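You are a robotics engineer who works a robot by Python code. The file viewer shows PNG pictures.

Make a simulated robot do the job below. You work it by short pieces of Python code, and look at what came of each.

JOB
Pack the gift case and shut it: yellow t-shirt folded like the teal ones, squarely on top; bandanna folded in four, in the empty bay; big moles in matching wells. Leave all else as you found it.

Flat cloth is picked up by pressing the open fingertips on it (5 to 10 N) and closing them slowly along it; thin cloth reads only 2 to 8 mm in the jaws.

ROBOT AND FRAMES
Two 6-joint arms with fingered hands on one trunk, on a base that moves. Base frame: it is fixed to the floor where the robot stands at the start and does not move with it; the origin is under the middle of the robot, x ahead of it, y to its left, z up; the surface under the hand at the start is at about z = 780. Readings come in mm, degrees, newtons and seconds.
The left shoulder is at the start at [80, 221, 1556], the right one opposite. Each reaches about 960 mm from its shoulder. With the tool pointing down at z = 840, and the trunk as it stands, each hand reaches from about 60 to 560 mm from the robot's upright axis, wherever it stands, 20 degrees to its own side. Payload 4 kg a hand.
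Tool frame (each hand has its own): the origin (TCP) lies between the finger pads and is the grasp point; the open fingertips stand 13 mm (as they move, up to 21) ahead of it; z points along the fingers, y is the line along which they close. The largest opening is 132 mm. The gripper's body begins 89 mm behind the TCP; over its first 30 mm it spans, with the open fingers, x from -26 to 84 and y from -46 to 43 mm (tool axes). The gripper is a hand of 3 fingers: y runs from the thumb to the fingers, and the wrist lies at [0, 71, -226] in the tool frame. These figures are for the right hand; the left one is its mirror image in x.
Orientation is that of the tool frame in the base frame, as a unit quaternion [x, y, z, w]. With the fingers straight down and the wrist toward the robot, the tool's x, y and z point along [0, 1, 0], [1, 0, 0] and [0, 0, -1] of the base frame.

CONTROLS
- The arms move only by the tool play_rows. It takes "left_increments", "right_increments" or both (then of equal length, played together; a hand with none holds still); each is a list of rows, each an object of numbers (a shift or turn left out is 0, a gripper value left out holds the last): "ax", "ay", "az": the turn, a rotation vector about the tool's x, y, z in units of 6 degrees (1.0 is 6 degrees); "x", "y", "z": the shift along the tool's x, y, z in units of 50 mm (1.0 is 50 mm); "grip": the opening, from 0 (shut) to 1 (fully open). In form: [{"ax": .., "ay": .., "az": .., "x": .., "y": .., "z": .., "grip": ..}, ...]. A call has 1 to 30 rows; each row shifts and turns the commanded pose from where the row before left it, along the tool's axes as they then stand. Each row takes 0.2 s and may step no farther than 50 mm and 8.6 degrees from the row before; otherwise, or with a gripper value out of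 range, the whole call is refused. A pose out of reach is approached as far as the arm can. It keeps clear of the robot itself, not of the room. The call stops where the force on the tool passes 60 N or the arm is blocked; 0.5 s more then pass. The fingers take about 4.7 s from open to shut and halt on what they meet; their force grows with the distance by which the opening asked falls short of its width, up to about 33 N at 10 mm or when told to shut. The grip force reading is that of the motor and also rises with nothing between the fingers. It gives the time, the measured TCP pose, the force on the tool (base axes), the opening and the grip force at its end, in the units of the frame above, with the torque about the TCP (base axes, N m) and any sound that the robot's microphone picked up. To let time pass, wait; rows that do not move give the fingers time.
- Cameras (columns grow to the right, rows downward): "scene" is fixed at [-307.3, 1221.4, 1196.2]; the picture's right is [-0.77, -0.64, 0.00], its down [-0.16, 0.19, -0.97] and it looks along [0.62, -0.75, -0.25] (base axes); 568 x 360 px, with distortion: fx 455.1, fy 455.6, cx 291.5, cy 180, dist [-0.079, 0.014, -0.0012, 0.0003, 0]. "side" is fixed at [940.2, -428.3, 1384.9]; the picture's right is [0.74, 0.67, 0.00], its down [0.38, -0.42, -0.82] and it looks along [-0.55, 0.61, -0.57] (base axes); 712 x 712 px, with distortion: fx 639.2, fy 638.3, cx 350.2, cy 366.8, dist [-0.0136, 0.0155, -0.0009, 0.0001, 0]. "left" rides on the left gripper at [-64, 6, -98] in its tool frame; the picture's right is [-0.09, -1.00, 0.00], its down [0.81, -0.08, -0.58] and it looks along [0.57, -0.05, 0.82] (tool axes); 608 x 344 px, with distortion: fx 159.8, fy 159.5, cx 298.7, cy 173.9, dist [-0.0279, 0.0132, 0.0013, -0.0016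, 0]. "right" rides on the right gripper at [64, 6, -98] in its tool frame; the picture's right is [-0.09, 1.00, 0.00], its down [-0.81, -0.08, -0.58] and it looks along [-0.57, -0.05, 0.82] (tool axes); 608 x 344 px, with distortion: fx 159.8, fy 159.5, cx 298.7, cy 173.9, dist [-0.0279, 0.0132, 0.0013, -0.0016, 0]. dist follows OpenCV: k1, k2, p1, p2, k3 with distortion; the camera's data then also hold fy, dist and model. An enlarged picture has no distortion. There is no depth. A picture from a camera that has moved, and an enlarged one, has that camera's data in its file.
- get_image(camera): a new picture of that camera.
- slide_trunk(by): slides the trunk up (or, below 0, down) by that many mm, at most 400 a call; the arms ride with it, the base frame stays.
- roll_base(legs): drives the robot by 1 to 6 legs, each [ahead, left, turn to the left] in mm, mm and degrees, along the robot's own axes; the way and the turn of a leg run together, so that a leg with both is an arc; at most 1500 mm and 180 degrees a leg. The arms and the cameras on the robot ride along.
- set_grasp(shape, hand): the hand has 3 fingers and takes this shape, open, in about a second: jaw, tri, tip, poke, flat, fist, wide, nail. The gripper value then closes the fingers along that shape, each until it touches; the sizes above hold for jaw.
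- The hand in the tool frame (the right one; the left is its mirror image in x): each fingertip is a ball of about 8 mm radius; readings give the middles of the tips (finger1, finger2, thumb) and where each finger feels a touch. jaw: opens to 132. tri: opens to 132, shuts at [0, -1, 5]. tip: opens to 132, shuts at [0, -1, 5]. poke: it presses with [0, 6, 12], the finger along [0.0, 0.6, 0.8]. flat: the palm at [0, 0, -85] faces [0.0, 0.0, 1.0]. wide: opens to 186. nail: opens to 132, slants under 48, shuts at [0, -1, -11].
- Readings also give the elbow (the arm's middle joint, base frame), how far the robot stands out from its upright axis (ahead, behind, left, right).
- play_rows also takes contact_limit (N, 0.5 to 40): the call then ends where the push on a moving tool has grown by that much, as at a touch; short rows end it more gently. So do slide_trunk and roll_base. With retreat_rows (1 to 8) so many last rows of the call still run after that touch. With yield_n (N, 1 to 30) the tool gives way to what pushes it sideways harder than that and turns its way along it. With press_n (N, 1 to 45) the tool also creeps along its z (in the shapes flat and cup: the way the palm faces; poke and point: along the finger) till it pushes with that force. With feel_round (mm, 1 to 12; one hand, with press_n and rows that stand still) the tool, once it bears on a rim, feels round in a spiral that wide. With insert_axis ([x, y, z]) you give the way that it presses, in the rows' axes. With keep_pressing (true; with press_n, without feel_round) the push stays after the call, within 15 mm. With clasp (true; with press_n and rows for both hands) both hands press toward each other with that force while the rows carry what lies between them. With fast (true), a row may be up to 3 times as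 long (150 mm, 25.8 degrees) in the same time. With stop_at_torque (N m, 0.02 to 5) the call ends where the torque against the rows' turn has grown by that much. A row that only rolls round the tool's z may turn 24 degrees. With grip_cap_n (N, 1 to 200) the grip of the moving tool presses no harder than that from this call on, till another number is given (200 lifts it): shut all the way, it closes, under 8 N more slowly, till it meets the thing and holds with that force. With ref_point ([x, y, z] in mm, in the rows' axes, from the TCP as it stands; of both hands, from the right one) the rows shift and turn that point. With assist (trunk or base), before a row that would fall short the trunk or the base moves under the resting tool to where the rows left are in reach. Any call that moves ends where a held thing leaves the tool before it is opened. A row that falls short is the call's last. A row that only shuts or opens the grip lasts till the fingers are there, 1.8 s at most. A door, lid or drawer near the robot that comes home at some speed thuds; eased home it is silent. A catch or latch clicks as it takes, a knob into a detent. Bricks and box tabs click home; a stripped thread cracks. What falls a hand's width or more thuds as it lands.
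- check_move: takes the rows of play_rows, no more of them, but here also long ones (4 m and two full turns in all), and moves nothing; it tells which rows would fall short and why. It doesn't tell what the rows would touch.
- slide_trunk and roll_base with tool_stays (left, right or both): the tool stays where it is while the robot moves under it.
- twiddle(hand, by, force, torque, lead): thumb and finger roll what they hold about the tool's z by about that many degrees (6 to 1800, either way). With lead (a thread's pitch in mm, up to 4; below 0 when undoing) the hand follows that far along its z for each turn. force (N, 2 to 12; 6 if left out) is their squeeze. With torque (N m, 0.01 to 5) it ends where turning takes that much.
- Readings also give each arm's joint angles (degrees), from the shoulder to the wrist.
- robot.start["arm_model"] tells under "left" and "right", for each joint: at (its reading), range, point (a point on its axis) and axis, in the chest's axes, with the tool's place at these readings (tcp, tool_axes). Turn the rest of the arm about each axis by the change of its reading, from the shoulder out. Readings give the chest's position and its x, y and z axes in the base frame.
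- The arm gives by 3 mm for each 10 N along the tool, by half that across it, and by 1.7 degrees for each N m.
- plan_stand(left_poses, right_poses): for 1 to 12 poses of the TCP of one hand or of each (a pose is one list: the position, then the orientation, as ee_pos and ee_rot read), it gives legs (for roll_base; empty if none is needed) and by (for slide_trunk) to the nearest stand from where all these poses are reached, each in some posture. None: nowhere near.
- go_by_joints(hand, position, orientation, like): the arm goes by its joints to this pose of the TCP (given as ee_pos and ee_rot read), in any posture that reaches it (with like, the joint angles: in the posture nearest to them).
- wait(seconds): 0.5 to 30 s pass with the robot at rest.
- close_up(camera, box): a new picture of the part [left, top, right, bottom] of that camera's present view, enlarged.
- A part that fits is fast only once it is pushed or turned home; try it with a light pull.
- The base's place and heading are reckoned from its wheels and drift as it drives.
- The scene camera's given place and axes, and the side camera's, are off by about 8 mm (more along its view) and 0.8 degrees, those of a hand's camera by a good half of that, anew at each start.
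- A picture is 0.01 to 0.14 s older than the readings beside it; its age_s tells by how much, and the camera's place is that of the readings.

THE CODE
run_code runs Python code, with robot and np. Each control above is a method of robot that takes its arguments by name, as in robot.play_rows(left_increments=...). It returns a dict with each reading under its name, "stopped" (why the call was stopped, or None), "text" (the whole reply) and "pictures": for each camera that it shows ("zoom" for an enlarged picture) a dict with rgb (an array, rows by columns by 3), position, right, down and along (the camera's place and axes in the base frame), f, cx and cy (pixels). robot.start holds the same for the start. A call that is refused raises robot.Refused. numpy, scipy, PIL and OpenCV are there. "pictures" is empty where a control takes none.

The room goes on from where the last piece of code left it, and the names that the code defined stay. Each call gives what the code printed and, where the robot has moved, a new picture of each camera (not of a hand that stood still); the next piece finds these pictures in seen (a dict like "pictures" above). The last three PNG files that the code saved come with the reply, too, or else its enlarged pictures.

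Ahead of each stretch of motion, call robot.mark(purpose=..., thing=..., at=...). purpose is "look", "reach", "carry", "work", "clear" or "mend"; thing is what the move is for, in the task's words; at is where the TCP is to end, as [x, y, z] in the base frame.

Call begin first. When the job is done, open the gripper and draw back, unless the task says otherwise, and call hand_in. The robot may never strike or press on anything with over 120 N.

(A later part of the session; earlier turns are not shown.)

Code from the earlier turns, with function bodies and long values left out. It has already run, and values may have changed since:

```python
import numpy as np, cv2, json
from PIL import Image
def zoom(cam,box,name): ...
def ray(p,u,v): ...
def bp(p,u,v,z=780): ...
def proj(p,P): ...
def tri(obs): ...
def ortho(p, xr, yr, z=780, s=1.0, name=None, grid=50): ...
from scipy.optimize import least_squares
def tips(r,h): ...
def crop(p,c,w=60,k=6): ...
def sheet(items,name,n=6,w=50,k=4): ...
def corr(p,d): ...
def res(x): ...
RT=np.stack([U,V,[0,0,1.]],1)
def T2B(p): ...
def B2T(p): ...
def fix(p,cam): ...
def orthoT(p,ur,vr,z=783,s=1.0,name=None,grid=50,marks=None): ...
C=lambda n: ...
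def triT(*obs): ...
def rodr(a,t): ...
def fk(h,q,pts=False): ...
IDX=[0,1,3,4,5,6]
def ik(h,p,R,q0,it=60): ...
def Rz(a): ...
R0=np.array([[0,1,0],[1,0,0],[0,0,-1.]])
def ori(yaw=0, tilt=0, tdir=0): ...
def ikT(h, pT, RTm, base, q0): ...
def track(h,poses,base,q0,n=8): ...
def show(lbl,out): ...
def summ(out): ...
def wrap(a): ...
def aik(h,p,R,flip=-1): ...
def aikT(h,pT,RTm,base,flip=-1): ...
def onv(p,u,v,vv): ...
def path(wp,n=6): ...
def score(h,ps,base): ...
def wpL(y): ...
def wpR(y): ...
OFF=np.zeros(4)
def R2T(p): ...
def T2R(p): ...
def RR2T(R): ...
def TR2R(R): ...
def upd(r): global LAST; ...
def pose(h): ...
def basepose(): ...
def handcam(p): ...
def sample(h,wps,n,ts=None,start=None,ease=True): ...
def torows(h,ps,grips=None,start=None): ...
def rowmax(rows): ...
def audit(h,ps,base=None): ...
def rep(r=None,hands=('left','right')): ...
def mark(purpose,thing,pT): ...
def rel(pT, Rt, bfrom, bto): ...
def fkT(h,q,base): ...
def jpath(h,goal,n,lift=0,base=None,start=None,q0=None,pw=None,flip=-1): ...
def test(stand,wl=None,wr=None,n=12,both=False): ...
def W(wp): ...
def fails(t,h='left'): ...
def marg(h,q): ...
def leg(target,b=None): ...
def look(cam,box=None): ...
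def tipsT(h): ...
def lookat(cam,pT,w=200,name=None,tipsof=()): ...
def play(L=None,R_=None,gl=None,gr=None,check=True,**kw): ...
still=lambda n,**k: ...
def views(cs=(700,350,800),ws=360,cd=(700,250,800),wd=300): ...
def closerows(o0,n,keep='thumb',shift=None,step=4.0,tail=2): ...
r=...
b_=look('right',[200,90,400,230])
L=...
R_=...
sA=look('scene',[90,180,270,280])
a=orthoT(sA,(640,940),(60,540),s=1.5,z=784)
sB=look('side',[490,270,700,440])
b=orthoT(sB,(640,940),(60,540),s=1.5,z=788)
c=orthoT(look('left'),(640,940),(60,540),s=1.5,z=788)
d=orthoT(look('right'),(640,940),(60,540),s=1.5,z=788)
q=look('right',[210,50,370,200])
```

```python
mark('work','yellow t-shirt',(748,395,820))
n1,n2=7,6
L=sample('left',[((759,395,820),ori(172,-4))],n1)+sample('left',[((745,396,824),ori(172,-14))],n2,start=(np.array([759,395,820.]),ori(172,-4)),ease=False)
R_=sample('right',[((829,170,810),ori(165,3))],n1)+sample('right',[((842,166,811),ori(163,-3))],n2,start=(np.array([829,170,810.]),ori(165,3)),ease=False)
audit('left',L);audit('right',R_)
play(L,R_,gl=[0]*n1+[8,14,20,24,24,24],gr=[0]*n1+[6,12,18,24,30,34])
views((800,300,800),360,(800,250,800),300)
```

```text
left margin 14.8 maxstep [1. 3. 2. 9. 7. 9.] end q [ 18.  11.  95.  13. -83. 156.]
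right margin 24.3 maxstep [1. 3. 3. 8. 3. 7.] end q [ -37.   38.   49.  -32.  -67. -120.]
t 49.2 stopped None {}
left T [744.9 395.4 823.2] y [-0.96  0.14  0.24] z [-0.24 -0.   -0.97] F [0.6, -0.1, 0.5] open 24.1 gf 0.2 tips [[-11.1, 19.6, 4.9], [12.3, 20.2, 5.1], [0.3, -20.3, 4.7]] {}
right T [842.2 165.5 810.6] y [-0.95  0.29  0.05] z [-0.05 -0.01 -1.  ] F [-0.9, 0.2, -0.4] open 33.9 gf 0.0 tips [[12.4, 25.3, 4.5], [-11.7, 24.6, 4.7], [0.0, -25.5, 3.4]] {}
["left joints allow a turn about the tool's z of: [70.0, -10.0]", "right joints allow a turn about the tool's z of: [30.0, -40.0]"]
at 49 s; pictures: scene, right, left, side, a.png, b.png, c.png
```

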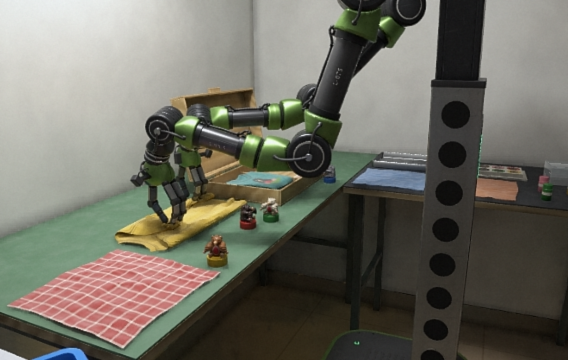

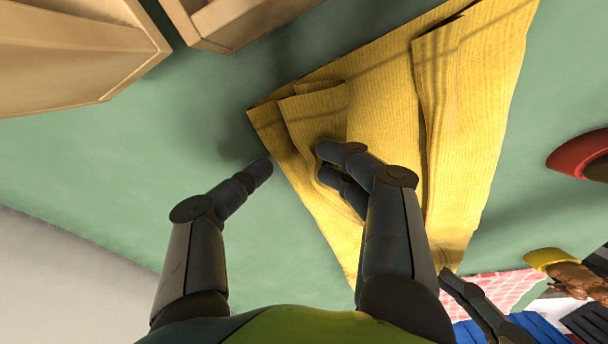

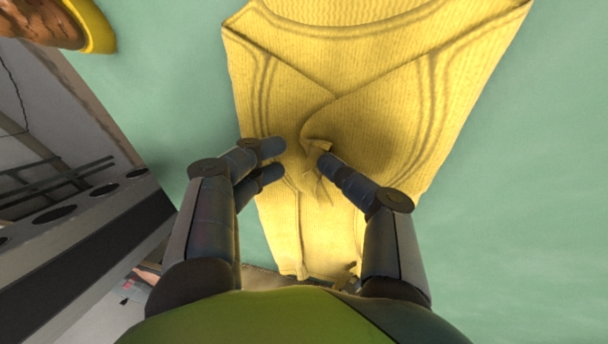

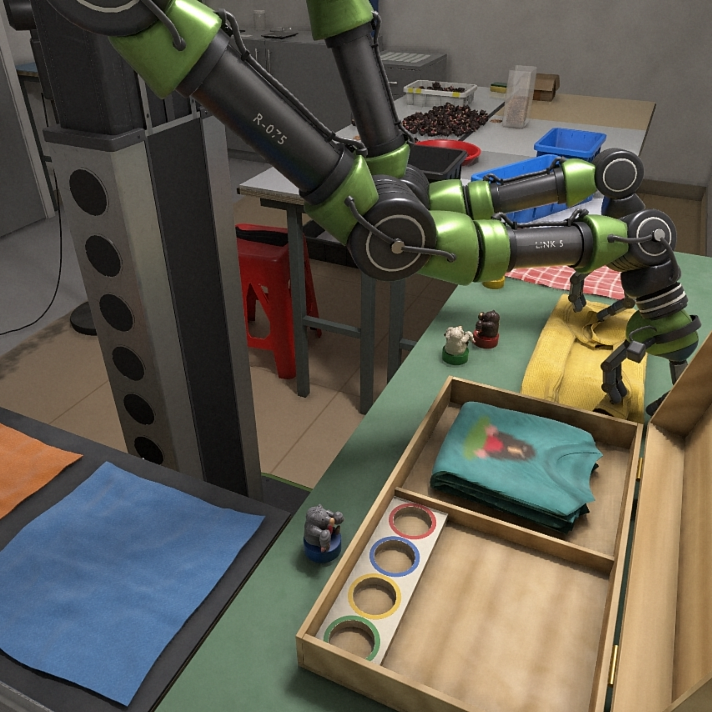

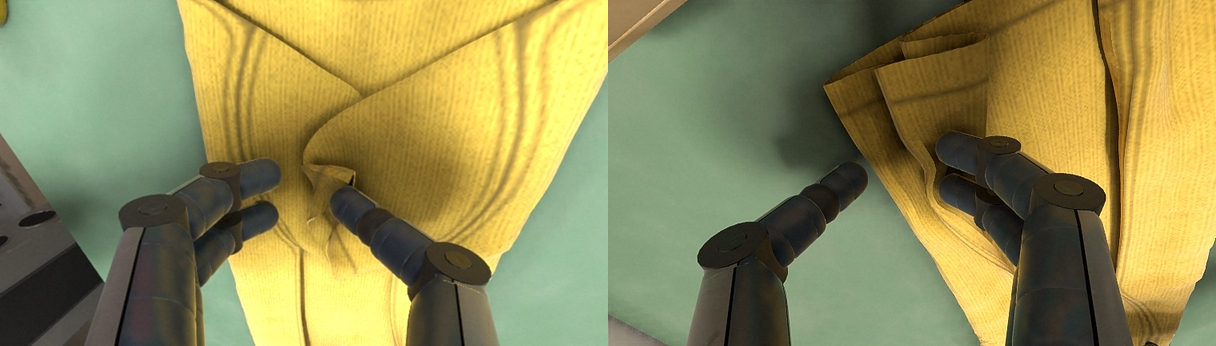

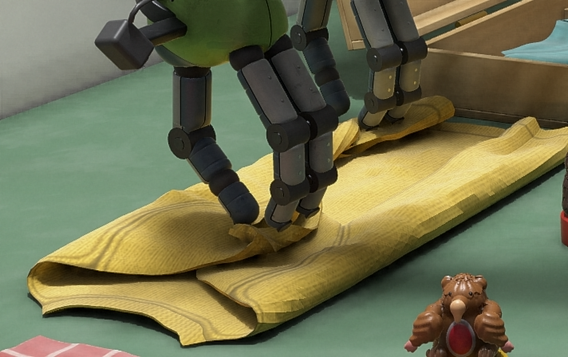

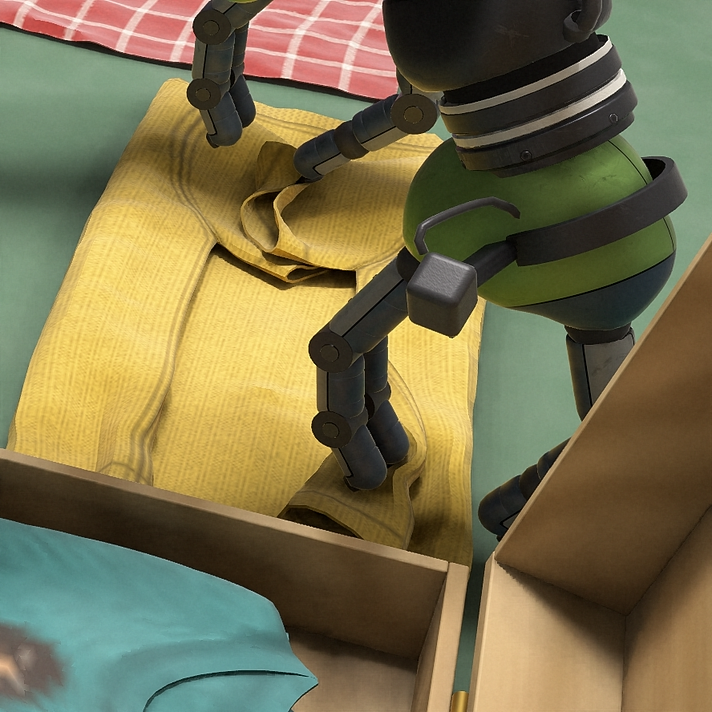

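```python
mark('work','yellow t-shirt',(694,398,820))
L=sample('left',[((720,397,820),ori(172,-17)),((694,398,820),ori(172,-20))],14,ease=False)
R_=sample('right',[((822,150,814),ori(164,-9)),((798,146,811),ori(166,-17)),((760,146,808),ori(168,-22))],14,ts=[.27,.57,1],ease=False)
audit('left',L);audit('right',R_)
play(L,R_,gl=24,gr=list(np.r_[[34]*4,[28]*3,[22]*7]))
views((760,300,800),360,(760,280,800),300)
```

```text
left margin 15.8 maxstep [0. 0. 0. 0. 0. 0.] end q [ 19.   7.  99.  11. -89. 156.]
right margin 26.0 maxstep [0. 1. 1. 2. 1. 2.] end q [ -35.   34.   58.  -16.  -82. -134.]
t 52.4 stopped None {}
left T [693.9 398.2 820.4] y [-0.93  0.14  0.34] z [-0.34  0.   -0.94] F [0.8, -0.4, 0.8] open 24.1 gf 0.0 tips [[-11.1, 19.6, 4.9], [12.3, 20.2, 5.1], [0.3, -20.3, 4.7]] {}
right T [760.3 146.9 808. ] y [-0.91  0.21  0.36] z [-0.37  0.01 -0.93] F [0.1, 0.2, 0.0] open 21.0 gf 0.0 tips [[12.3, 18.8, 5.5], [-11.8, 19.5, 6.0], [-0.5, -19.3, 3.9]] {}
["left joints allow a turn about the tool's z of: [60.0, -10.0]", "right joints allow a turn about the tool's z of: [50.0, -30.0]"]
at 52 s; pictures: scene, right, left, side, a.png, b.png, c.png
```

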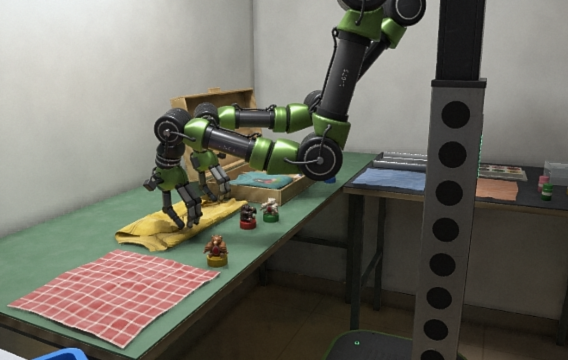

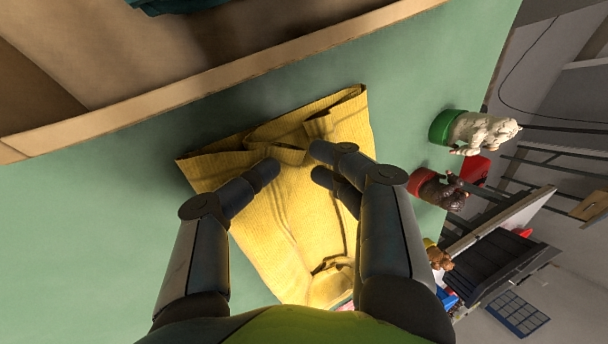

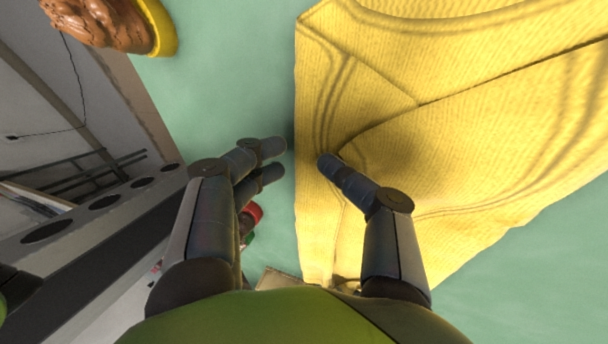

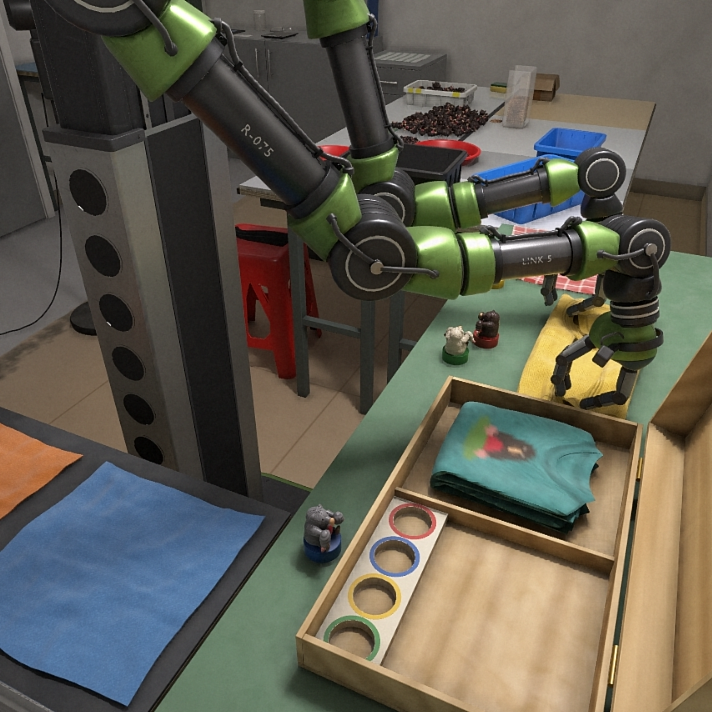

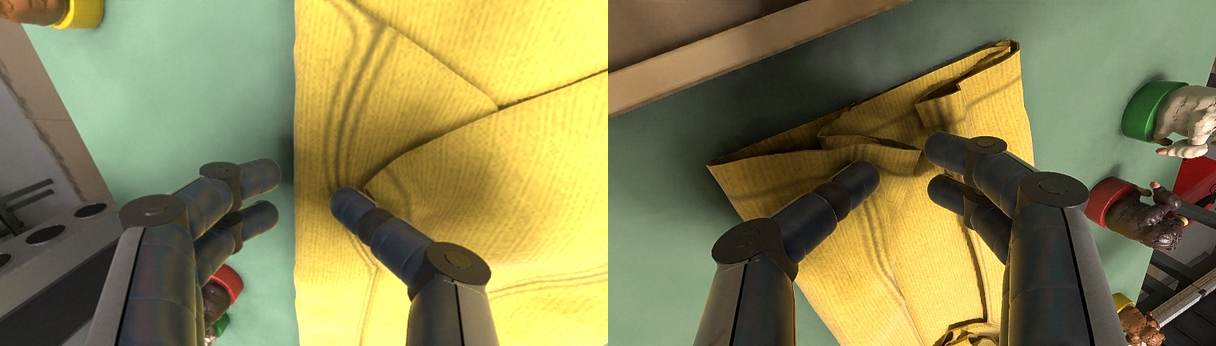

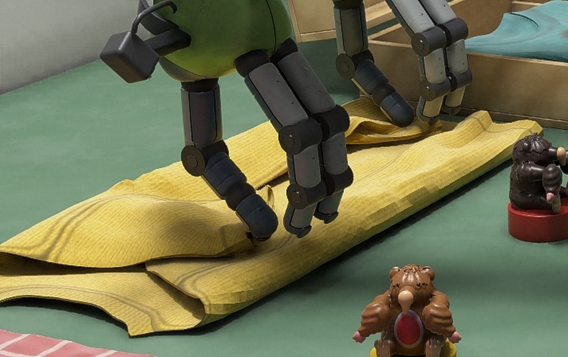

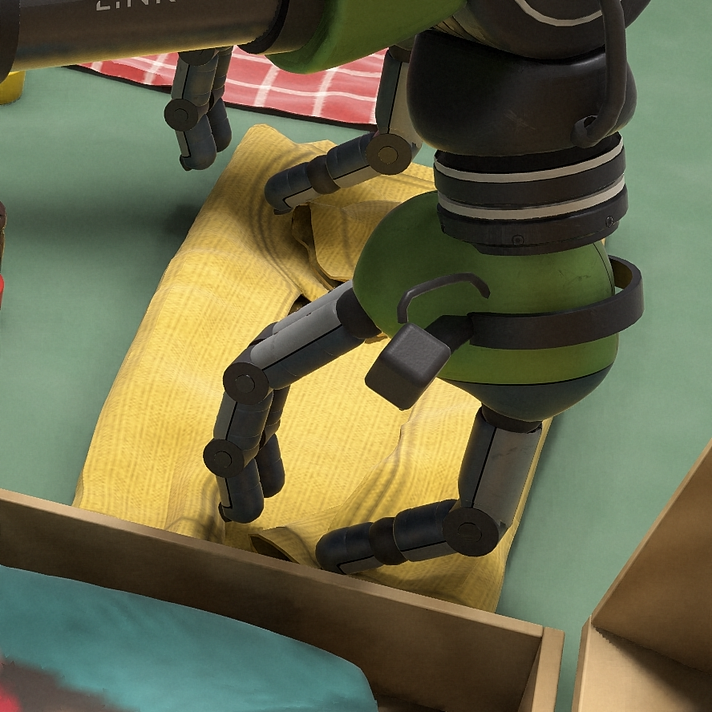

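```python
sA=look('scene',[90,180,270,280])
a=orthoT(sA,(640,900),(60,540),s=1.5,z=784); sB=look('side',[490,270,700,440]); b=orthoT(sB,(640,900),(60,540),s=1.5,z=788)
c=orthoT(look('left'),(640,900),(60,540),s=1.5,z=788); d=orthoT(look('right'),(640,900),(60,540),s=1.5,z=788)
Image.fromarray(np.vstack([np.hstack([a,b]),np.hstack([c,d])])).save('o1.png')
def segd(a,b,c,d):
    s=np.linspace(0,1,9)[:,None]; P=a+s*(b-a); e=d-c
    t=np.clip((P-c)@e/max(e@e,1e-9),0,1)[:,None]; return np.linalg.norm(P-(c+t*e),axis=1).min()
def caps(h,q,base):
    p,R,P=fkT(h,q,base); sx=1 if h=='right' else -1; cam=p+R@[sx*72,6,-108]; palm=p+R@[0,5,-122]
    return [(P[1],P[3],52),(P[3],P[3],68),(P[3],P[5],45),(P[5],P[5],55),(P[5],palm,46),(cam,cam,20),(p+R@[0,50,-42],p+R@[0,-50,-42],22)]
def clear(ql,qr,base):
    return min(segd(a,b,c,d)-r-s for a,b,r in caps('left',ql,base) for c,d,s in caps('right',qr,base))
def both(wl,wr,base,n=2):
    sl,ql=score('left',path(wl,n) if n else wl,base)
    if sl<-5: return sl,None,None
    sr,qr=score('right',path(wr,n) if n else wr,base)
    if sr<-5: return sl,sr,None
    return sl,sr,min(clear(a,b,base) for a,b in zip(ql,qr))
def wC(u,y): return [((u,150,850),(y,0,90)),((u,150,795),(y,0,90)),((u,310,930),(y,0,90)),((u,445,820),(y,0,90)),((u,520,820),(y,-10,90)),((u,335,800),(y,0,90))]
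out=[]
for yl,yr in [(90,90),(75,100),(70,110)]:
  for hd in (0,-20,-40):
    for ub in (250,320,390):
      for vb in (400,480):
        for cz in (1360,1440,1520):
            b=(ub,vb,hd,cz); s=both(wC(815,yl),wC(700,yr),b,1)
            if s[2] is not None and min(s[0],s[1])>0: out.append((round(s[2]),round(s[0]),round(s[1]),yl,yr,b))
out.sort(reverse=True)
for o in out[:25]: print(o)
```

```text
(-49, 7, 5, 70, 110, (390, 480, -40, 1520))
(-70, 4, 9, 70, 110, (390, 480, -40, 1440))
(-71, 12, 1, 70, 110, (390, 480, -20, 1440))
(-74, 4, 8, 70, 110, (320, 480, -20, 1440))
(-75, 8, 3, 75, 100, (320, 480, -20, 1440))
(-75, 3, 5, 75, 100, (390, 480, -40, 1440))
(-77, 7, 3, 70, 110, (250, 480, -20, 1360))
(-78, 8, 14, 70, 110, (320, 480, -40, 1440))
(-78, 1, 10, 70, 110, (250, 480, -40, 1360))
(-80, 7, 3, 70, 110, (320, 400, -20, 1440))
(-85, 11, 7, 75, 100, (320, 480, -40, 1440))
at 52 s; pictures: o1.png
```

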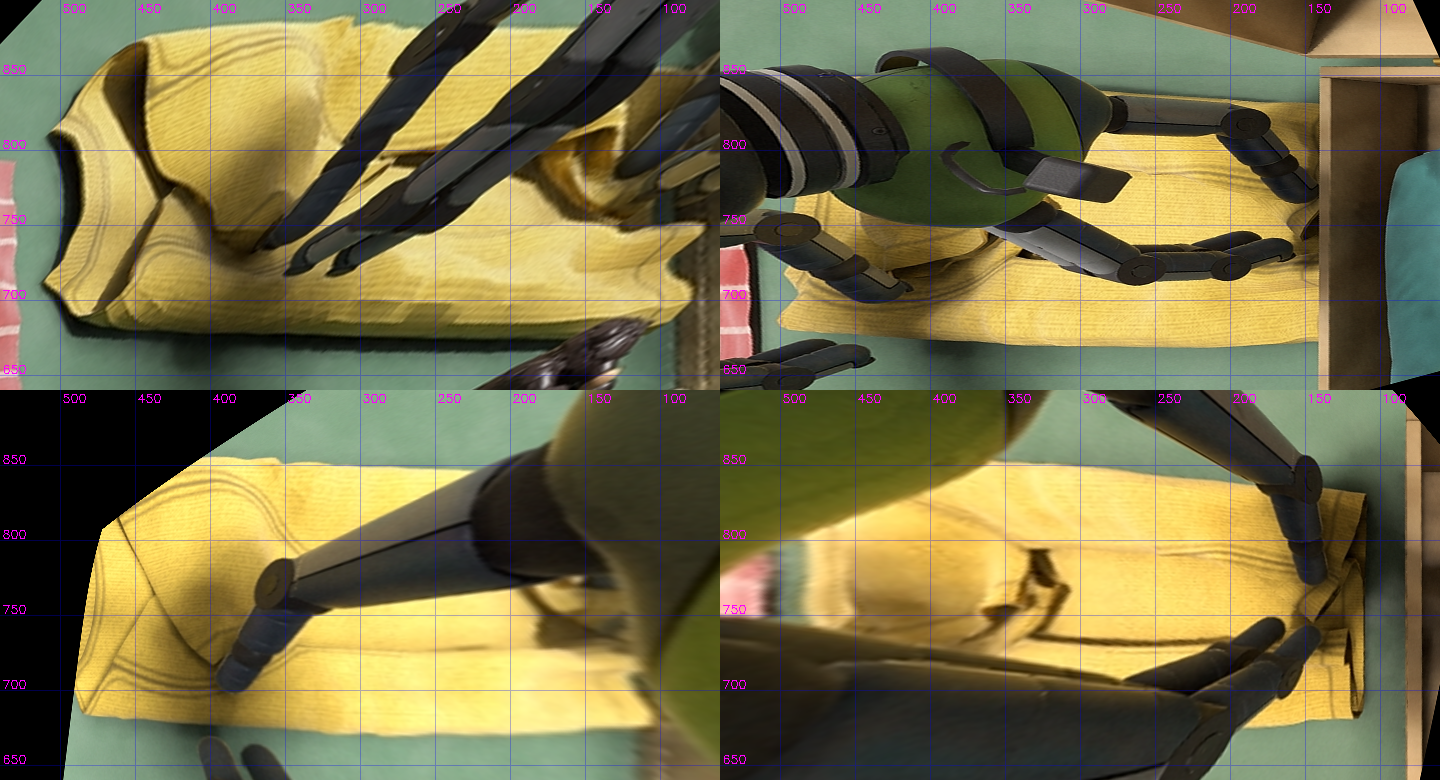

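```python
def oriS(yaw,side=0,fwd=0):
    # side: lean about tool y (+: wrist toward tool -x); fwd: lean about tool x
    return Rz(yaw)@R0@rodr([0,1,0],np.radians(side))@rodr([1,0,0],np.radians(fwd))
print(np.round(oriS(90,20,0)@[0,71,-226]),np.round(oriS(90,0,20)@[0,71,-226]))
def probe(stand,seqL,seqR,n=10):
    b=basepose(); L=[rel(p,R,b,stand) for p,R in seqL]; R_=[rel(p,R,b,stand) for p,R in seqR]
    t=robot.check_move(left_increments=torows('left',jpath('left',L[0],n)+L[1:]),right_increments=torows('right',jpath('right',R_[0],n)+R_[1:]))['text']
    cl=[round(clear(aikT('left',*a,stand),aikT('right',*c,stand),stand)) for a,c in zip(seqL,seqR)]
    f=[[i-n for i in fails(t,h)[0]] for h in('left','right')]
    return cl,f,fails(t,'left')[1],fails(t,'right')[1]
st=(350,480,-30,1440)
for v in (150,335):
  for yl,yr in [(90,90),(70,110)]:
    sp=np.arange(260,80,-15)
    print(v,yl,yr,sp.tolist(),probe(st,[(np.array([758+s/2,v,800]),oriS(yl)) for s in sp],[(np.array([758-s/2,v,800]),oriS(yr)) for s in sp]))
```

```text
[ 77.  71. 212.] [  0. 144. 188.]
150 90 90 [260, 245, 230, 215, 200, 185, 170, 155, 140, 125, 110, 95] ([104, 94, 83, 71, 61, 51, 39, 27, 16, 5, -6, -19], [[], []], '', '')
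150 70 110 [260, 245, 230, 215, 200, 185, 170, 155, 140, 125, 110, 95] ([141, 129, 118, 107, 97, 86, 75, 64, 52, 37, 22, 7], [[], []], '', '')
335 90 90 [260, 245, 230, 215, 200, 185, 170, 155, 140, 125, 110, 95] ([43, 37, 31, 23, 16, 11, 2, -6, -12, -21, -30, -37], [[], [9]], '', 'row 19: the arm would meet the other arm; short by 6.0 mm an')
335 70 110 [260, 245, 230, 215, 200, 185, 170, 155, 140, 125, 110, 95] ([62, 59, 53, 46, 40, 34, 26, 19, 14, 5, -3, -9], [[], []], '', '')
at 52 s; pictures: scene, side
```

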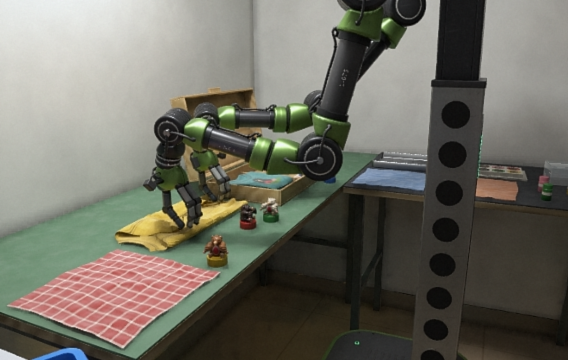

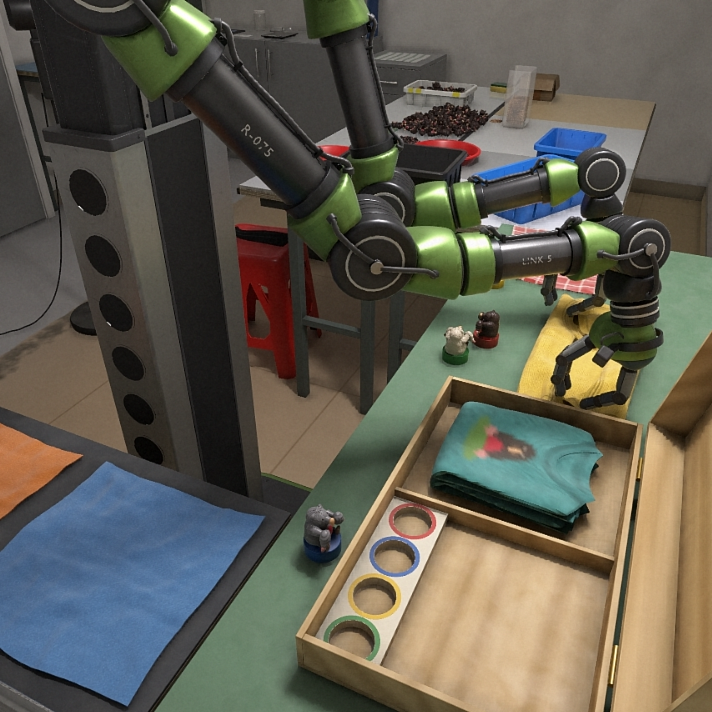

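```python
def seqC(u,y,s):
    return [(np.array(p,float),oriS(y,a,f)) for p,a,f in [((u,150,850),0,0),((u,150,795),0,0),((u,200,870),.3*s,0),((u,310,930),.7*s,0),((u,410,870),s,0),((u,445,820),s,0),((u,515,820),s,-18),((u,335,850),0,0),((u,335,800),0,0)]]
out=[]
for yl,yr in [(80,100),(70,110)]:
 for sl,sr in [(12,-30),(20,-25),(0,-35)]:
  for hd in (-15,-30,-45):
    for ub in (270,320,370):
      for vb in (420,480):
        for cz in (1400,1450,1500):
            b=(ub,vb,hd,cz); s=both(seqC(812,yl,sl),seqC(703,yr,sr),b,0)
            if s[2] is not None and min(s[0],s[1])>2: out.append((round(s[2]),round(s[0]),round(s[1]),yl,yr,sl,sr,b))
out.sort(reverse=True)
for o in out[:25]: print(o)
```

```text
(1, 17, 10, 70, 110, 12, -30, (370, 480, -30, 1500))
(1, 15, 12, 70, 110, 20, -25, (370, 480, -30, 1500))
(1, 11, 8, 70, 110, 0, -35, (370, 480, -30, 1500))
(1, 8, 4, 70, 110, 20, -25, (370, 480, -15, 1450))
(1, 8, 2, 70, 110, 12, -30, (370, 480, -15, 1450))
(1, 7, 4, 70, 110, 12, -30, (370, 480, -15, 1400))
(1, 2, 6, 70, 110, 20, -25, (370, 480, -15, 1400))
(0, 13, 11, 70, 110, 12, -30, (370, 480, -30, 1450))
(0, 10, 10, 70, 110, 0, -35, (370, 480, -30, 1400))
(0, 9, 9, 70, 110, 0, -35, (370, 480, -30, 1450))
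(0, 7, 13, 70, 110, 20, -25, (370, 480, -30, 1450))
(0, 6, 12, 70, 110, 12, -30, (370, 480, -30, 1400))
(-7, 12, 20, 70, 110, 20, -25, (370, 480, -45, 1500))
(-7, 11, 18, 70, 110, 12, -30, (370, 480, -45, 1500))
(-7, 3, 16, 70, 110, 0, -35, (370, 480, -45, 1500))
(-8, 11, 9, 70, 110, 0, -35, (320, 480, -15, 1400))
(-8, 7, 11, 70, 110, 12, -30, (320, 480, -15, 1400))
(-8, 3, 11, 70, 110, 20, -25, (320, 480, -15, 1400))
(-9, 10, 19, 70, 110, 12, -30, (370, 480, -45, 1450))
(-9, 5, 21, 70, 110, 20, -25, (370, 480, -45, 1450))
(-9, 4, 16, 70, 110, 12, -30, (370, 480, -45, 1400))
(-10, 17, 16, 70, 110, 0, -35, (320, 480, -30, 1450))
(-10, 14, 14, 70, 110, 0, -35, (320, 480, -30, 1400))
(-10, 12, 18, 70, 110, 12, -30, (320, 480, -30, 1450))
(-10, 7, 20, 70, 110, 20, -25, (320, 480, -30, 1450))
at 52 s; pictures: none, as the robot has not moved
```

```python
B2=(365,470,-28,1460)
def basepath(b0,b1,n=8):
    l=leg(b1,b0); out=[]
    for s in np.linspace(0,1,n+1):
        a=np.radians(l[2]*s); t=np.array(l[:2])*s
        if abs(a)>1e-4: t=(Rz(np.degrees(a)/2)[:2,:2]@t)*np.sin(a/2)/(a/2)
        t=Rz(b0[2])[:2,:2]@t; out.append((b0[0]+t[0],b0[1]+t[1],b0[2]+l[2]*s,b1[3]))
    return out
bp_=basepath(basepose(),B2); print(leg(B2),np.round(bp_[4]))
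for gl,gr in [(((810,390,915),oriS(85,0,10)),((700,160,890),oriS(110))),(((810,380,900),oriS(90,0,0)),((690,150,880),oriS(110,-10)))]:
    for b in bp_:
        ql=aikT('left',*gl,b);qr=aikT('right',*gr,b)
        print(np.round(b),round(marg('left',ql)),round(marg('right',qr)),round(clear(ql,qr,b)),np.round(ql[IDX]),np.round(qr[IDX]))
print(both(seqC(810,70,12),seqC(705,110,-30),B2,0))
print(probe(B2,seqC(810,70,12),seqC(705,110,-30)))
```

```text
[36.8, 447.4, -27.8] [ 268.  268.  -14. 1460.]
[ 222.   49.   -0. 1460.] 3 7 94 [  24.   30.   61.   47. -112.   71.] [ -47.   27.   65.  -37. -108.  -70.]
[ 228.  105.   -4. 1460.] 3 7 109 [  23.   23.   72.   49. -112.   78.] [ -46.   21.   73.  -39. -108.  -76.]
[ 238.  160.   -7. 1460.] 4 9 125 [  22.   17.   81.   50. -111.   83.] [ -45.   16.   81.  -40. -106.  -81.]
[ 251.  215.  -11. 1460.] 7 11 143 [  21.   12.   89.   51. -108.   88.] [ -43.   12.   87.  -41. -104.  -86.]
[ 268.  268.  -14. 1460.] 10 13 147 [  19.    6.   95.   52. -105.   93.] [ -41.    7.   93.  -41. -102.  -91.]
[ 287.  321.  -18. 1460.] 14 17 147 [  16.    1.  101.   51. -101.   97.] [-38.   3.  97. -41. -98. -97.]
[ 310.  372.  -21. 1460.] 19 21 147 [ 13.  -3. 106.  50. -96. 102.] [ -35.   -0.  101.  -40.  -94. -102.]
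[ 336.  422.  -25. 1460.] 17 21 147 [  9.  -7. 110.  49. -90. 107.] [ -31.   -3.  105.  -39.  -90. -108.]
[ 365.  470.  -28. 1460.] 13 18 147 [  3. -11. 114.  47. -84. 113.] [ -26.   -6.  107.  -37.  -85. -114.]
[ 222.   49.   -0. 1460.] 9 11 75 [  20.   25.   69.   39. -106.   77.] [ -49.   18.   76.  -40. -104.  -64.]
[ 228.  105.   -4. 1460.] 10 12 95 [  19.   19.   78.   40. -105.   83.] [ -48.   13.   83.  -41. -103.  -69.]
[ 238.  160.   -7. 1460.] 12 15 114 [  17.   14.   85.   41. -103.   89.] [ -46.    8.   90.  -42. -100.  -74.]
[ 251.  215.  -11. 1460.] 14 18 134 [  15.    9.   92.   41. -101.   94.] [-44.   3.  95. -42. -97. -79.]
[ 268.  268.  -14. 1460.] 17 22 153 [ 12.   5.  97.  41. -98.  99.] [-41.  -1. 100. -41. -93. -85.]
[ 287.  321.  -18. 1460.] 21 19 155 [  9.   0. 102.  40. -94. 105.] [-37.  -5. 104. -40. -89. -90.]
[ 310.  372.  -21. 1460.] 21 16 155 [  5.  -3. 106.  38. -90. 110.] [-33.  -8. 107. -38. -84. -96.]
[ 336.  422.  -25. 1460.] 18 13 155 [  0.  -6. 109.  36. -85. 117.] [ -27.  -11.  110.  -36.  -79. -103.]
[ 365.  470.  -28. 1460.] 15 11 155 [ -5.  -9. 112.  33. -80. 124.] [ -21.  -13.  112.  -33.  -73. -111.]
(np.float64(14.292813132822928), np.float64(11.209197329375797), np.float64(-5.375129526464633))
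([17, 17, 36, 47, 54, 41, 33, -5, -3], [[], []], '', '')
at 52 s; pictures: scene, side
```

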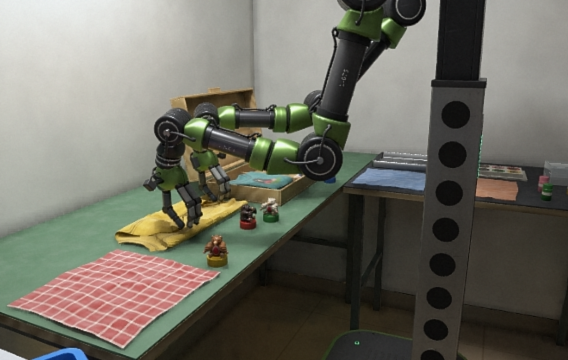

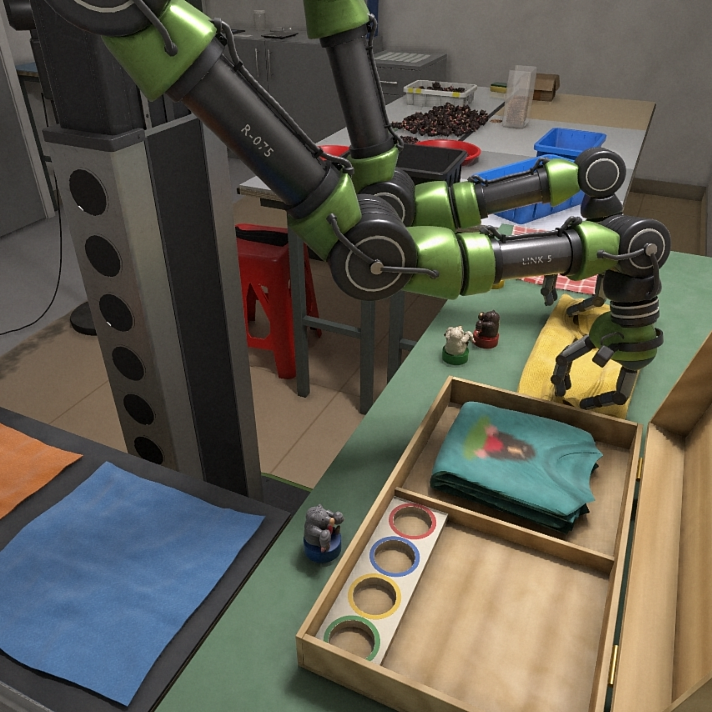

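```python
mark('reach','yellow t-shirt',(698,155,885))
r=robot.slide_trunk(by=100); rep(r)
L=sample('left',[((800,375,900),oriS(90))],12); R_=sample('right',[((698,155,885),oriS(110,-8))],12)
ql=audit('left',L);qr=audit('right',R_); print(min(clear(a,b,basepose()) for a,b in zip(ql,qr)))
play(L,R_,gl=32,gr=32)
r=robot.roll_base(legs=[leg(B2)],tool_stays='both'); rep(r); print(basepose(), r['text'].split('\n')[-3:])
a=lookat('side',(740,250,840),340,'a.png',('left','right'))
b_=lookat('scene',(740,280,840),420,'b.png',('left','right'))
c=orthoT(look('left'),(560,900),(40,540),s=1.4,z=788); d=orthoT(look('right'),(560,900),(40,540),s=1.4,z=788)
Image.fromarray(np.hstack([c,d])).save('o1.png')
```

```text
t 54.3 stopped None {}
left T [694.2 398.  919. ] y [-0.93  0.14  0.34] z [-0.34  0.   -0.94] F [0.8, -0.3, 0.6] open 24.1 gf 0.1 tips [[-11.1, 19.6, 4.9], [12.3, 20.2, 5.1], [0.3, -20.3, 4.7]] {}
right T [760.8 146.8 907.7] y [-0.91  0.21  0.36] z [-0.37  0.   -0.93] F [-1.3, -0.1, -0.5] open 21.0 gf 0.1 tips [[12.3, 18.8, 5.5], [-11.8, 19.5, 6.0], [-0.5, -19.3, 3.9]] {}
left margin 8.7 maxstep [0. 2. 3. 4. 2. 8.] end q [  20.   23.   72.   39. -106.   78.]
right margin 10.3 maxstep [1. 2. 2. 3. 3. 7.] end q [ -48.   21.   73.  -40. -105.  -66.]
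71.6927543964425
t 57.3 stopped None {}
left T [799.9 375.5 900.9] y [ 0.    1.   -0.01] z [ 0.   -0.01 -1.  ] F [-0.5, -0.5, 0.1] open 31.1 gf 0.1 tips [[-12.2, 23.8, 5.0], [11.3, 23.9, 5.5], [-0.6, -25.7, 3.2]] {}
right T [697.4 154.9 885.6] y [-0.34  0.94  0.  ] z [ 0.13  0.05 -0.99] F [-0.1, 0.5, -0.8] open 30.1 gf 0.1 tips [[12.5, 23.2, 6.2], [-11.9, 22.8, 6.1], [0.3, -25.5, 3.6]] {}
["left joints allow a turn about the tool's z of: [10.0, -90.0]", "right joints allow a turn about the tool's z of: [20.0, -100.0]"]
t 67.0 stopped None {}
left T [800.7 373.4 901.4] y [-0.01  1.    0.  ] z [ 0.  0. -1.] F [-0.1, 0.1, -0.2] open 31.1 gf 0.0 tips [[-12.2, 23.8, 5.0], [11.3, 23.9, 5.5], [-0.6, -25.7, 3.2]] {}
right T [699.6 152.2 885.9] y [-0.35  0.94  0.01] z [ 0.12  0.05 -0.99] F [-0.4, 0.1, -0.7] open 30.1 gf 0.2 tips [[12.5, 23.2, 6.2], [-11.9, 22.8, 6.1], [0.3, -25.5, 3.6]] {}
(np.float64(361.9821660369022), np.float64(470.0775270859399), np.float64(-27.400000000000002), 1460.5) ['stands out: [510.0, 290.0, 300.0, 310.0]', 'chest position: [218.1, 548.5, 1460.5]', 'chest axes: [[0.9826, -0.1857, -0.0013], [0.1857, 0.9826, -0.0002], [0.0013, -0.0001, 1.0]]']
at 67 s; pictures: scene, right, left, side, a.png, b.png, o1.png
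```

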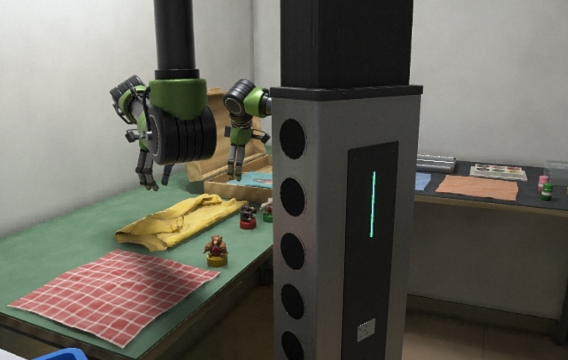

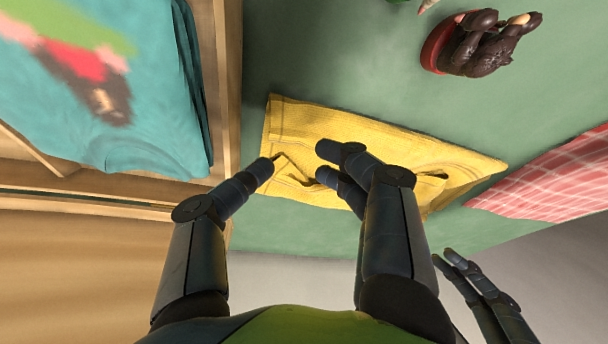

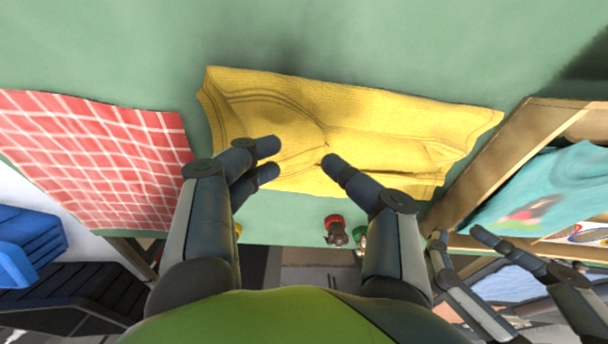

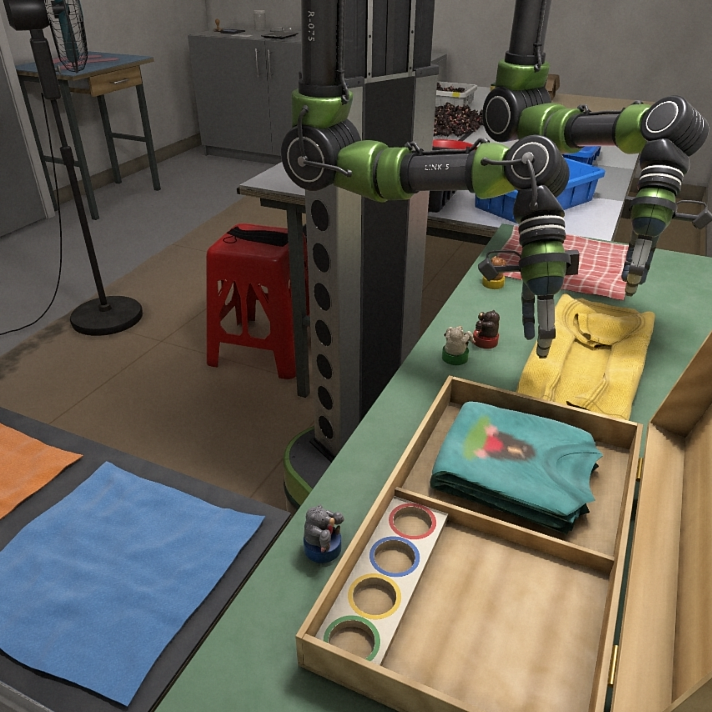

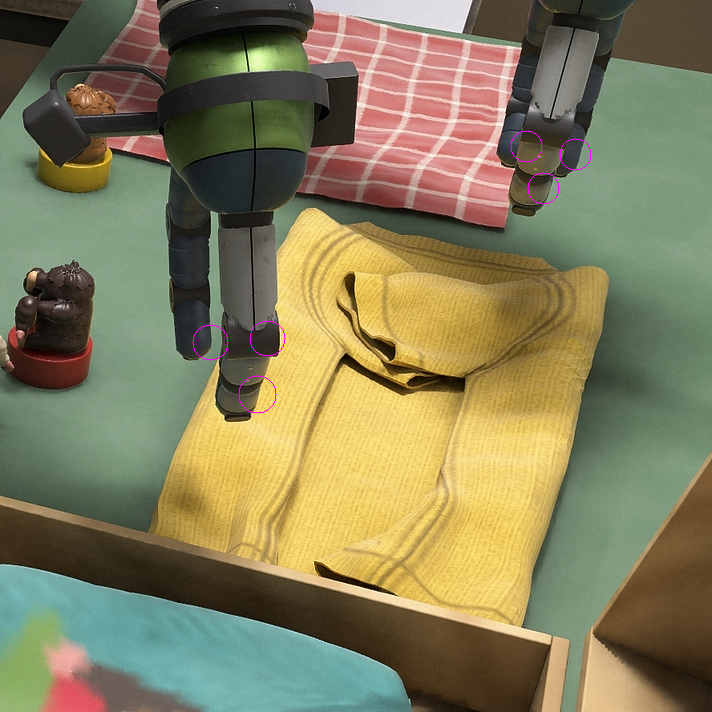

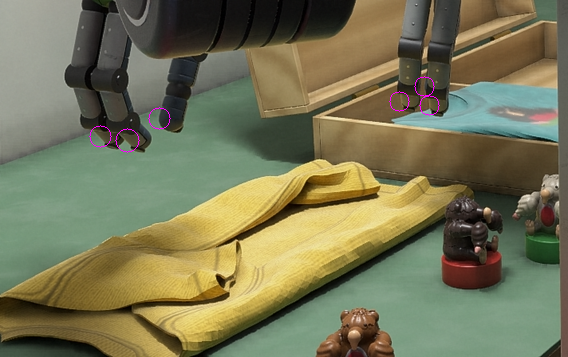

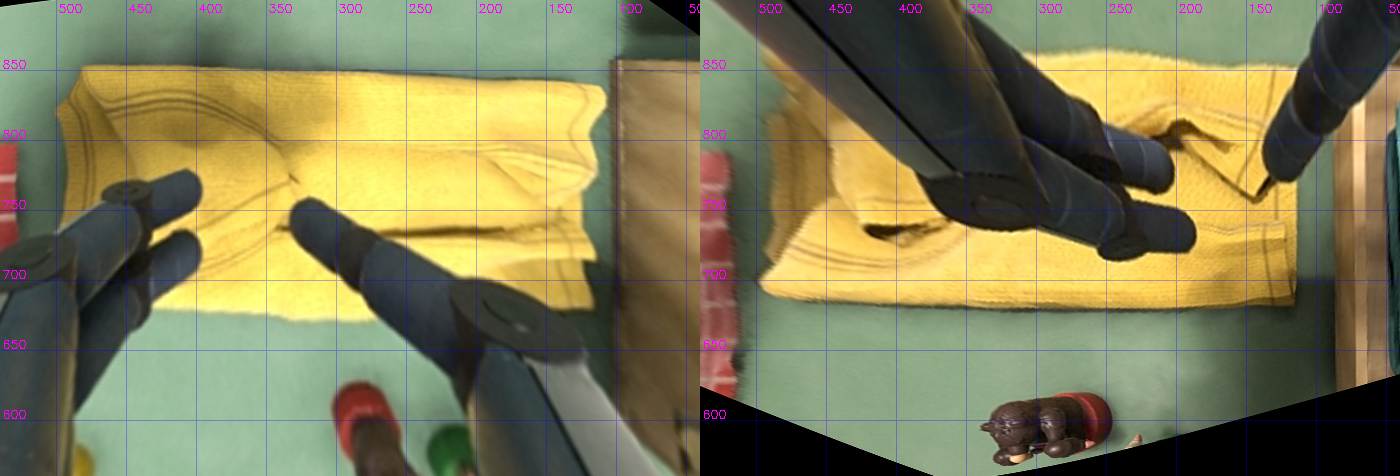

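```python
def register(obs,fitrot=True):
    # obs: (picture, predicted uv, observed uv); matched to the nearest fingertip
    global OFF
    raw=[];
    for p,pu,ou in obs:
        c=[(np.linalg.norm(proj(p,T2B(T))[0]-pu),T) for h in('left','right') for T in tipsT(h)]
        d,T=min(c,key=lambda x:x[0]); raw.append((p,T2R(T),np.array(ou)-np.array(pu)+proj(p,T2B(T))[0]))
    O0=OFF.copy()
    def f(x):
        global OFF
        OFF=np.array([x[0],x[1],O0[2],x[2]]); r=[]
        for p,X,uv in raw:
            Y=T2B(R2T(X)); r+=list((proj(p,Y)[0]-uv)*np.linalg.norm(Y-p['position'])/p['f'])
        return np.r_[r,(x[2]-O0[3])*(2 if fitrot else 100)]
    s=least_squares(f,O0[[0,1,3]]); r=f(s.x); print('OFF',np.round(OFF,2),'res',np.round(r,1))
register([(a,(257,395),(239,396)),(a,(210,342),(194,341)),(a,(543,188),(527,193)),(a,(575,154),(560,158)),(b_,(160,118),(171,121)),(b_,(100,136),(110,138)),(b_,(128,140),(138,142)),(b_,(400,101),(408,103)),(b_,(429,104),(437,106))])
rep(); print(basepose())
sB=look('side',[490,270,700,440]); b=orthoT(sB,(560,900),(40,540),s=1.4,z=790); e=orthoT(look('scene',[90,180,270,280]),(560,900),(40,540),s=1.4,z=784)
c=orthoT(look('left'),(560,900),(40,540),s=1.4,z=788); d=orthoT(look('right'),(560,900),(40,540),s=1.4,z=788)
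Image.fromarray(np.vstack([np.hstack([e,b]),np.hstack([c,d])])).save('o1.png')
def intool(h,p,uv,x=0):
    P,R=pose(h); o=R.T@(B2T(p['position'])-P); r=R.T@RT.T@ray(p,*uv); return np.round(o+r*(x-o[0])/r[0],1)
q=look('right'); print('thumb knuckle',intool('right',q,(190,208),9),'finger knuckle',intool('right',q,(398,172),21),'distal',intool('right',q,(352,146),21))
```

```text
OFF [-6.68 -2.76  0.   -0.04] res [ 0.4 -0.6 -0.1  0.3  0.6 -2.8  0.4 -2.3 -0.8 -2.2  0.2 -1.5  0.2 -1.4
  0.9 -1.6  0.9 -1.6 -0.1]
left T [794.2 370.6 901.4] y [-0.  1.  0.] z [ 0.  0. -1.] F [-0.1, 0.1, -0.2] open 31.1 gf 0.0 tips [[-12.2, 23.8, 5.0], [11.3, 23.9, 5.5], [-0.6, -25.7, 3.2]] {}
right T [692.9 149.4 885.9] y [-0.35  0.94  0.01] z [ 0.12  0.05 -0.99] F [-0.4, 0.1, -0.7] open 30.1 gf 0.2 tips [[12.5, 23.2, 6.2], [-11.9, 22.8, 6.1], [0.3, -25.5, 3.6]] {}
(np.float64(355.4945325346249), np.float64(467.5507049150129), np.float64(-27.440016285961967), 1460.5)
thumb knuckle [  9.  -55.7 -40.5] finger knuckle [ 21.   45.5 -38.9] distal [21.  33.1 -9.9]
at 67 s; pictures: o1.png
```

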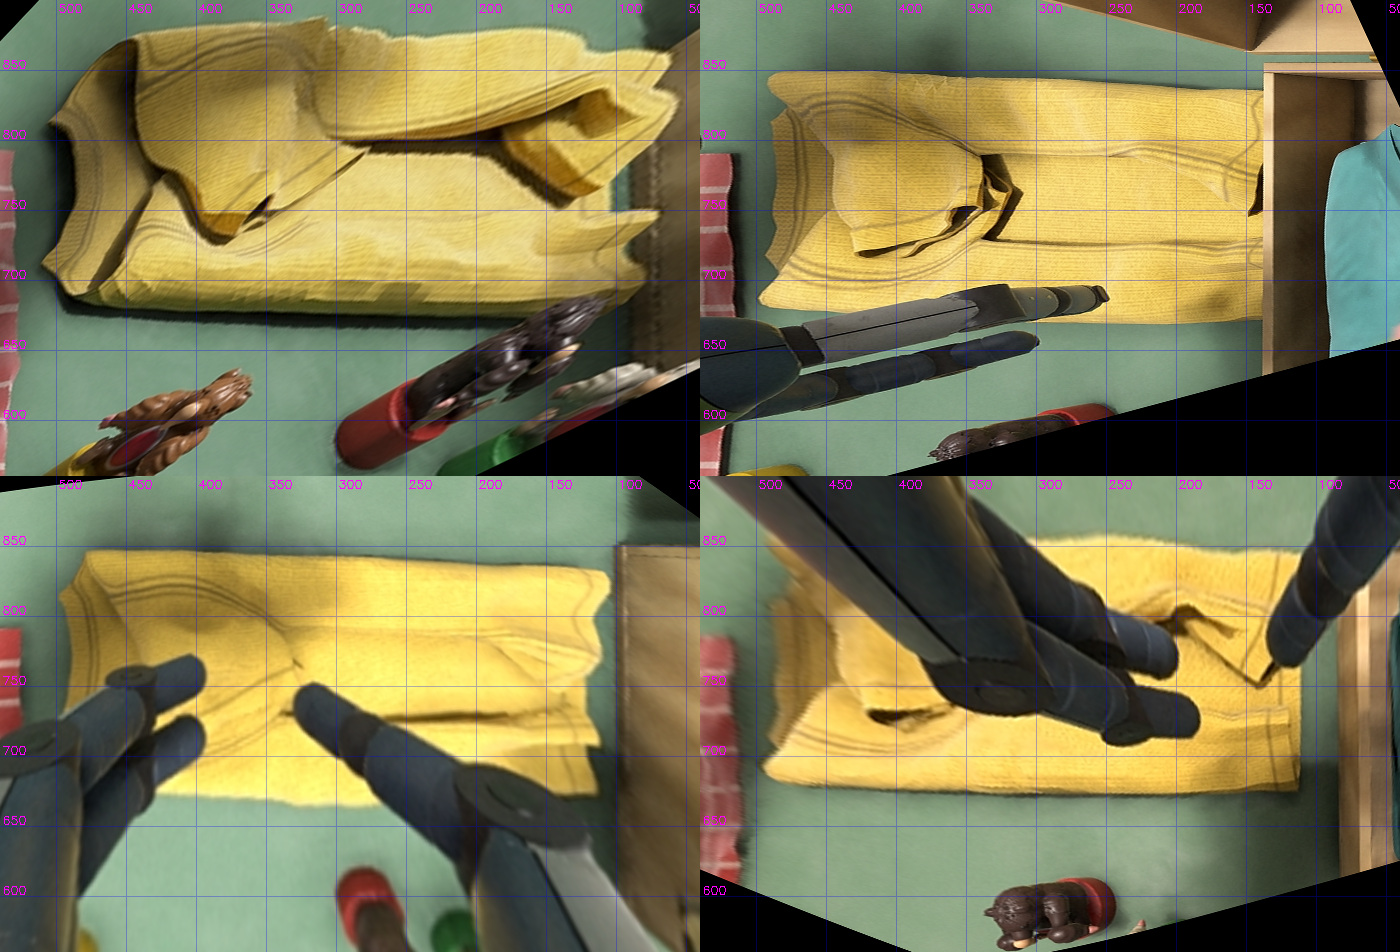

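```python
def play2(L,R_,**k):
    ql=audit('left',L);qr=audit('right',R_)
    print('clear',round(min(clear(a,b,basepose()) for a,b in zip(ql,qr))))
    return play(L,R_,**k)
mark('reach','yellow t-shirt',(808,148,800))
L=sample('left',[((809,215,885),oriS(75)),((808,152,845),oriS(70)),((808,148,806),oriS(70))],15,ts=[.42,.75,1]); R_=sample('right',[((698,149,868),oriS(110,-4)),((702,148,840),oriS(110)),((702,148,806),oriS(110))],15,ts=[.42,.75,1])
play2(L,R_)
mark('work','yellow t-shirt',(808,148,798))
r=robot.play_rows(left_increments=still(6),right_increments=still(6),press_n=7); rep(r)
def hv(box=[200,90,400,230],name='a.png'):
    a=look('left',box); b_=look('right',box); Image.fromarray(np.hstack([a['rgb'],b_['rgb']])).save(name); return a,b_
hv(); lookat('scene',(750,160,800),260,'b.png');
```

```text
left margin 18.0 maxstep [3. 3. 5. 1. 2. 2.] end q [-26.  23.  56.  38. -60. 110.]
right margin 14.4 maxstep [0. 1. 2. 0. 1. 1.] end q [ -24.   -4.   91.  -38.  -73. -107.]
clear 18
t 71.3 stopped None {}
left T [808.1 148.7 805.7] y [0.34 0.94 0.  ] z [ 0.  0. -1.] F [0.0, -0.3, 0.2] open 31.1 gf 0.2 tips [[-12.2, 23.8, 5.0], [11.3, 23.9, 5.5], [-0.6, -25.7, 3.2]] {}
right T [702.8 148.7 805.2] y [-0.35  0.94 -0.  ] z [ 0.  0. -1.] F [-0.4, 0.3, -0.6] open 30.1 gf 0.1 tips [[12.5, 23.2, 6.2], [-11.9, 22.8, 6.1], [0.3, -25.5, 3.6]] {}
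["left joints allow a turn about the tool's z of: [60.0, -40.0]", "right joints allow a turn about the tool's z of: [40.0, -50.0]"]
t 73.2 stopped None {}
left T [809.1 148.6 796.4] y [0.34 0.94 0.01] z [ 0.    0.01 -1.  ] F [-0.8, 0.3, 7.1] open 32.5 gf 0.0 tips [[-12.2, 23.8, 5.0], [11.3, 23.9, 5.5], [-0.6, -25.7, 3.2]] {}
right T [702.9 149.  797.9] y [-0.34  0.94 -0.  ] z [ 0.01 -0.   -1.  ] F [-0.5, 0.3, 5.9] open 33.2 gf 0.0 tips [[11.6, 24.4, 3.4], [-12.3, 23.7, 5.0], [0.3, -25.5, 3.6]] {}
at 74 s; pictures: scene, right, left, side, a.png, b.png
```

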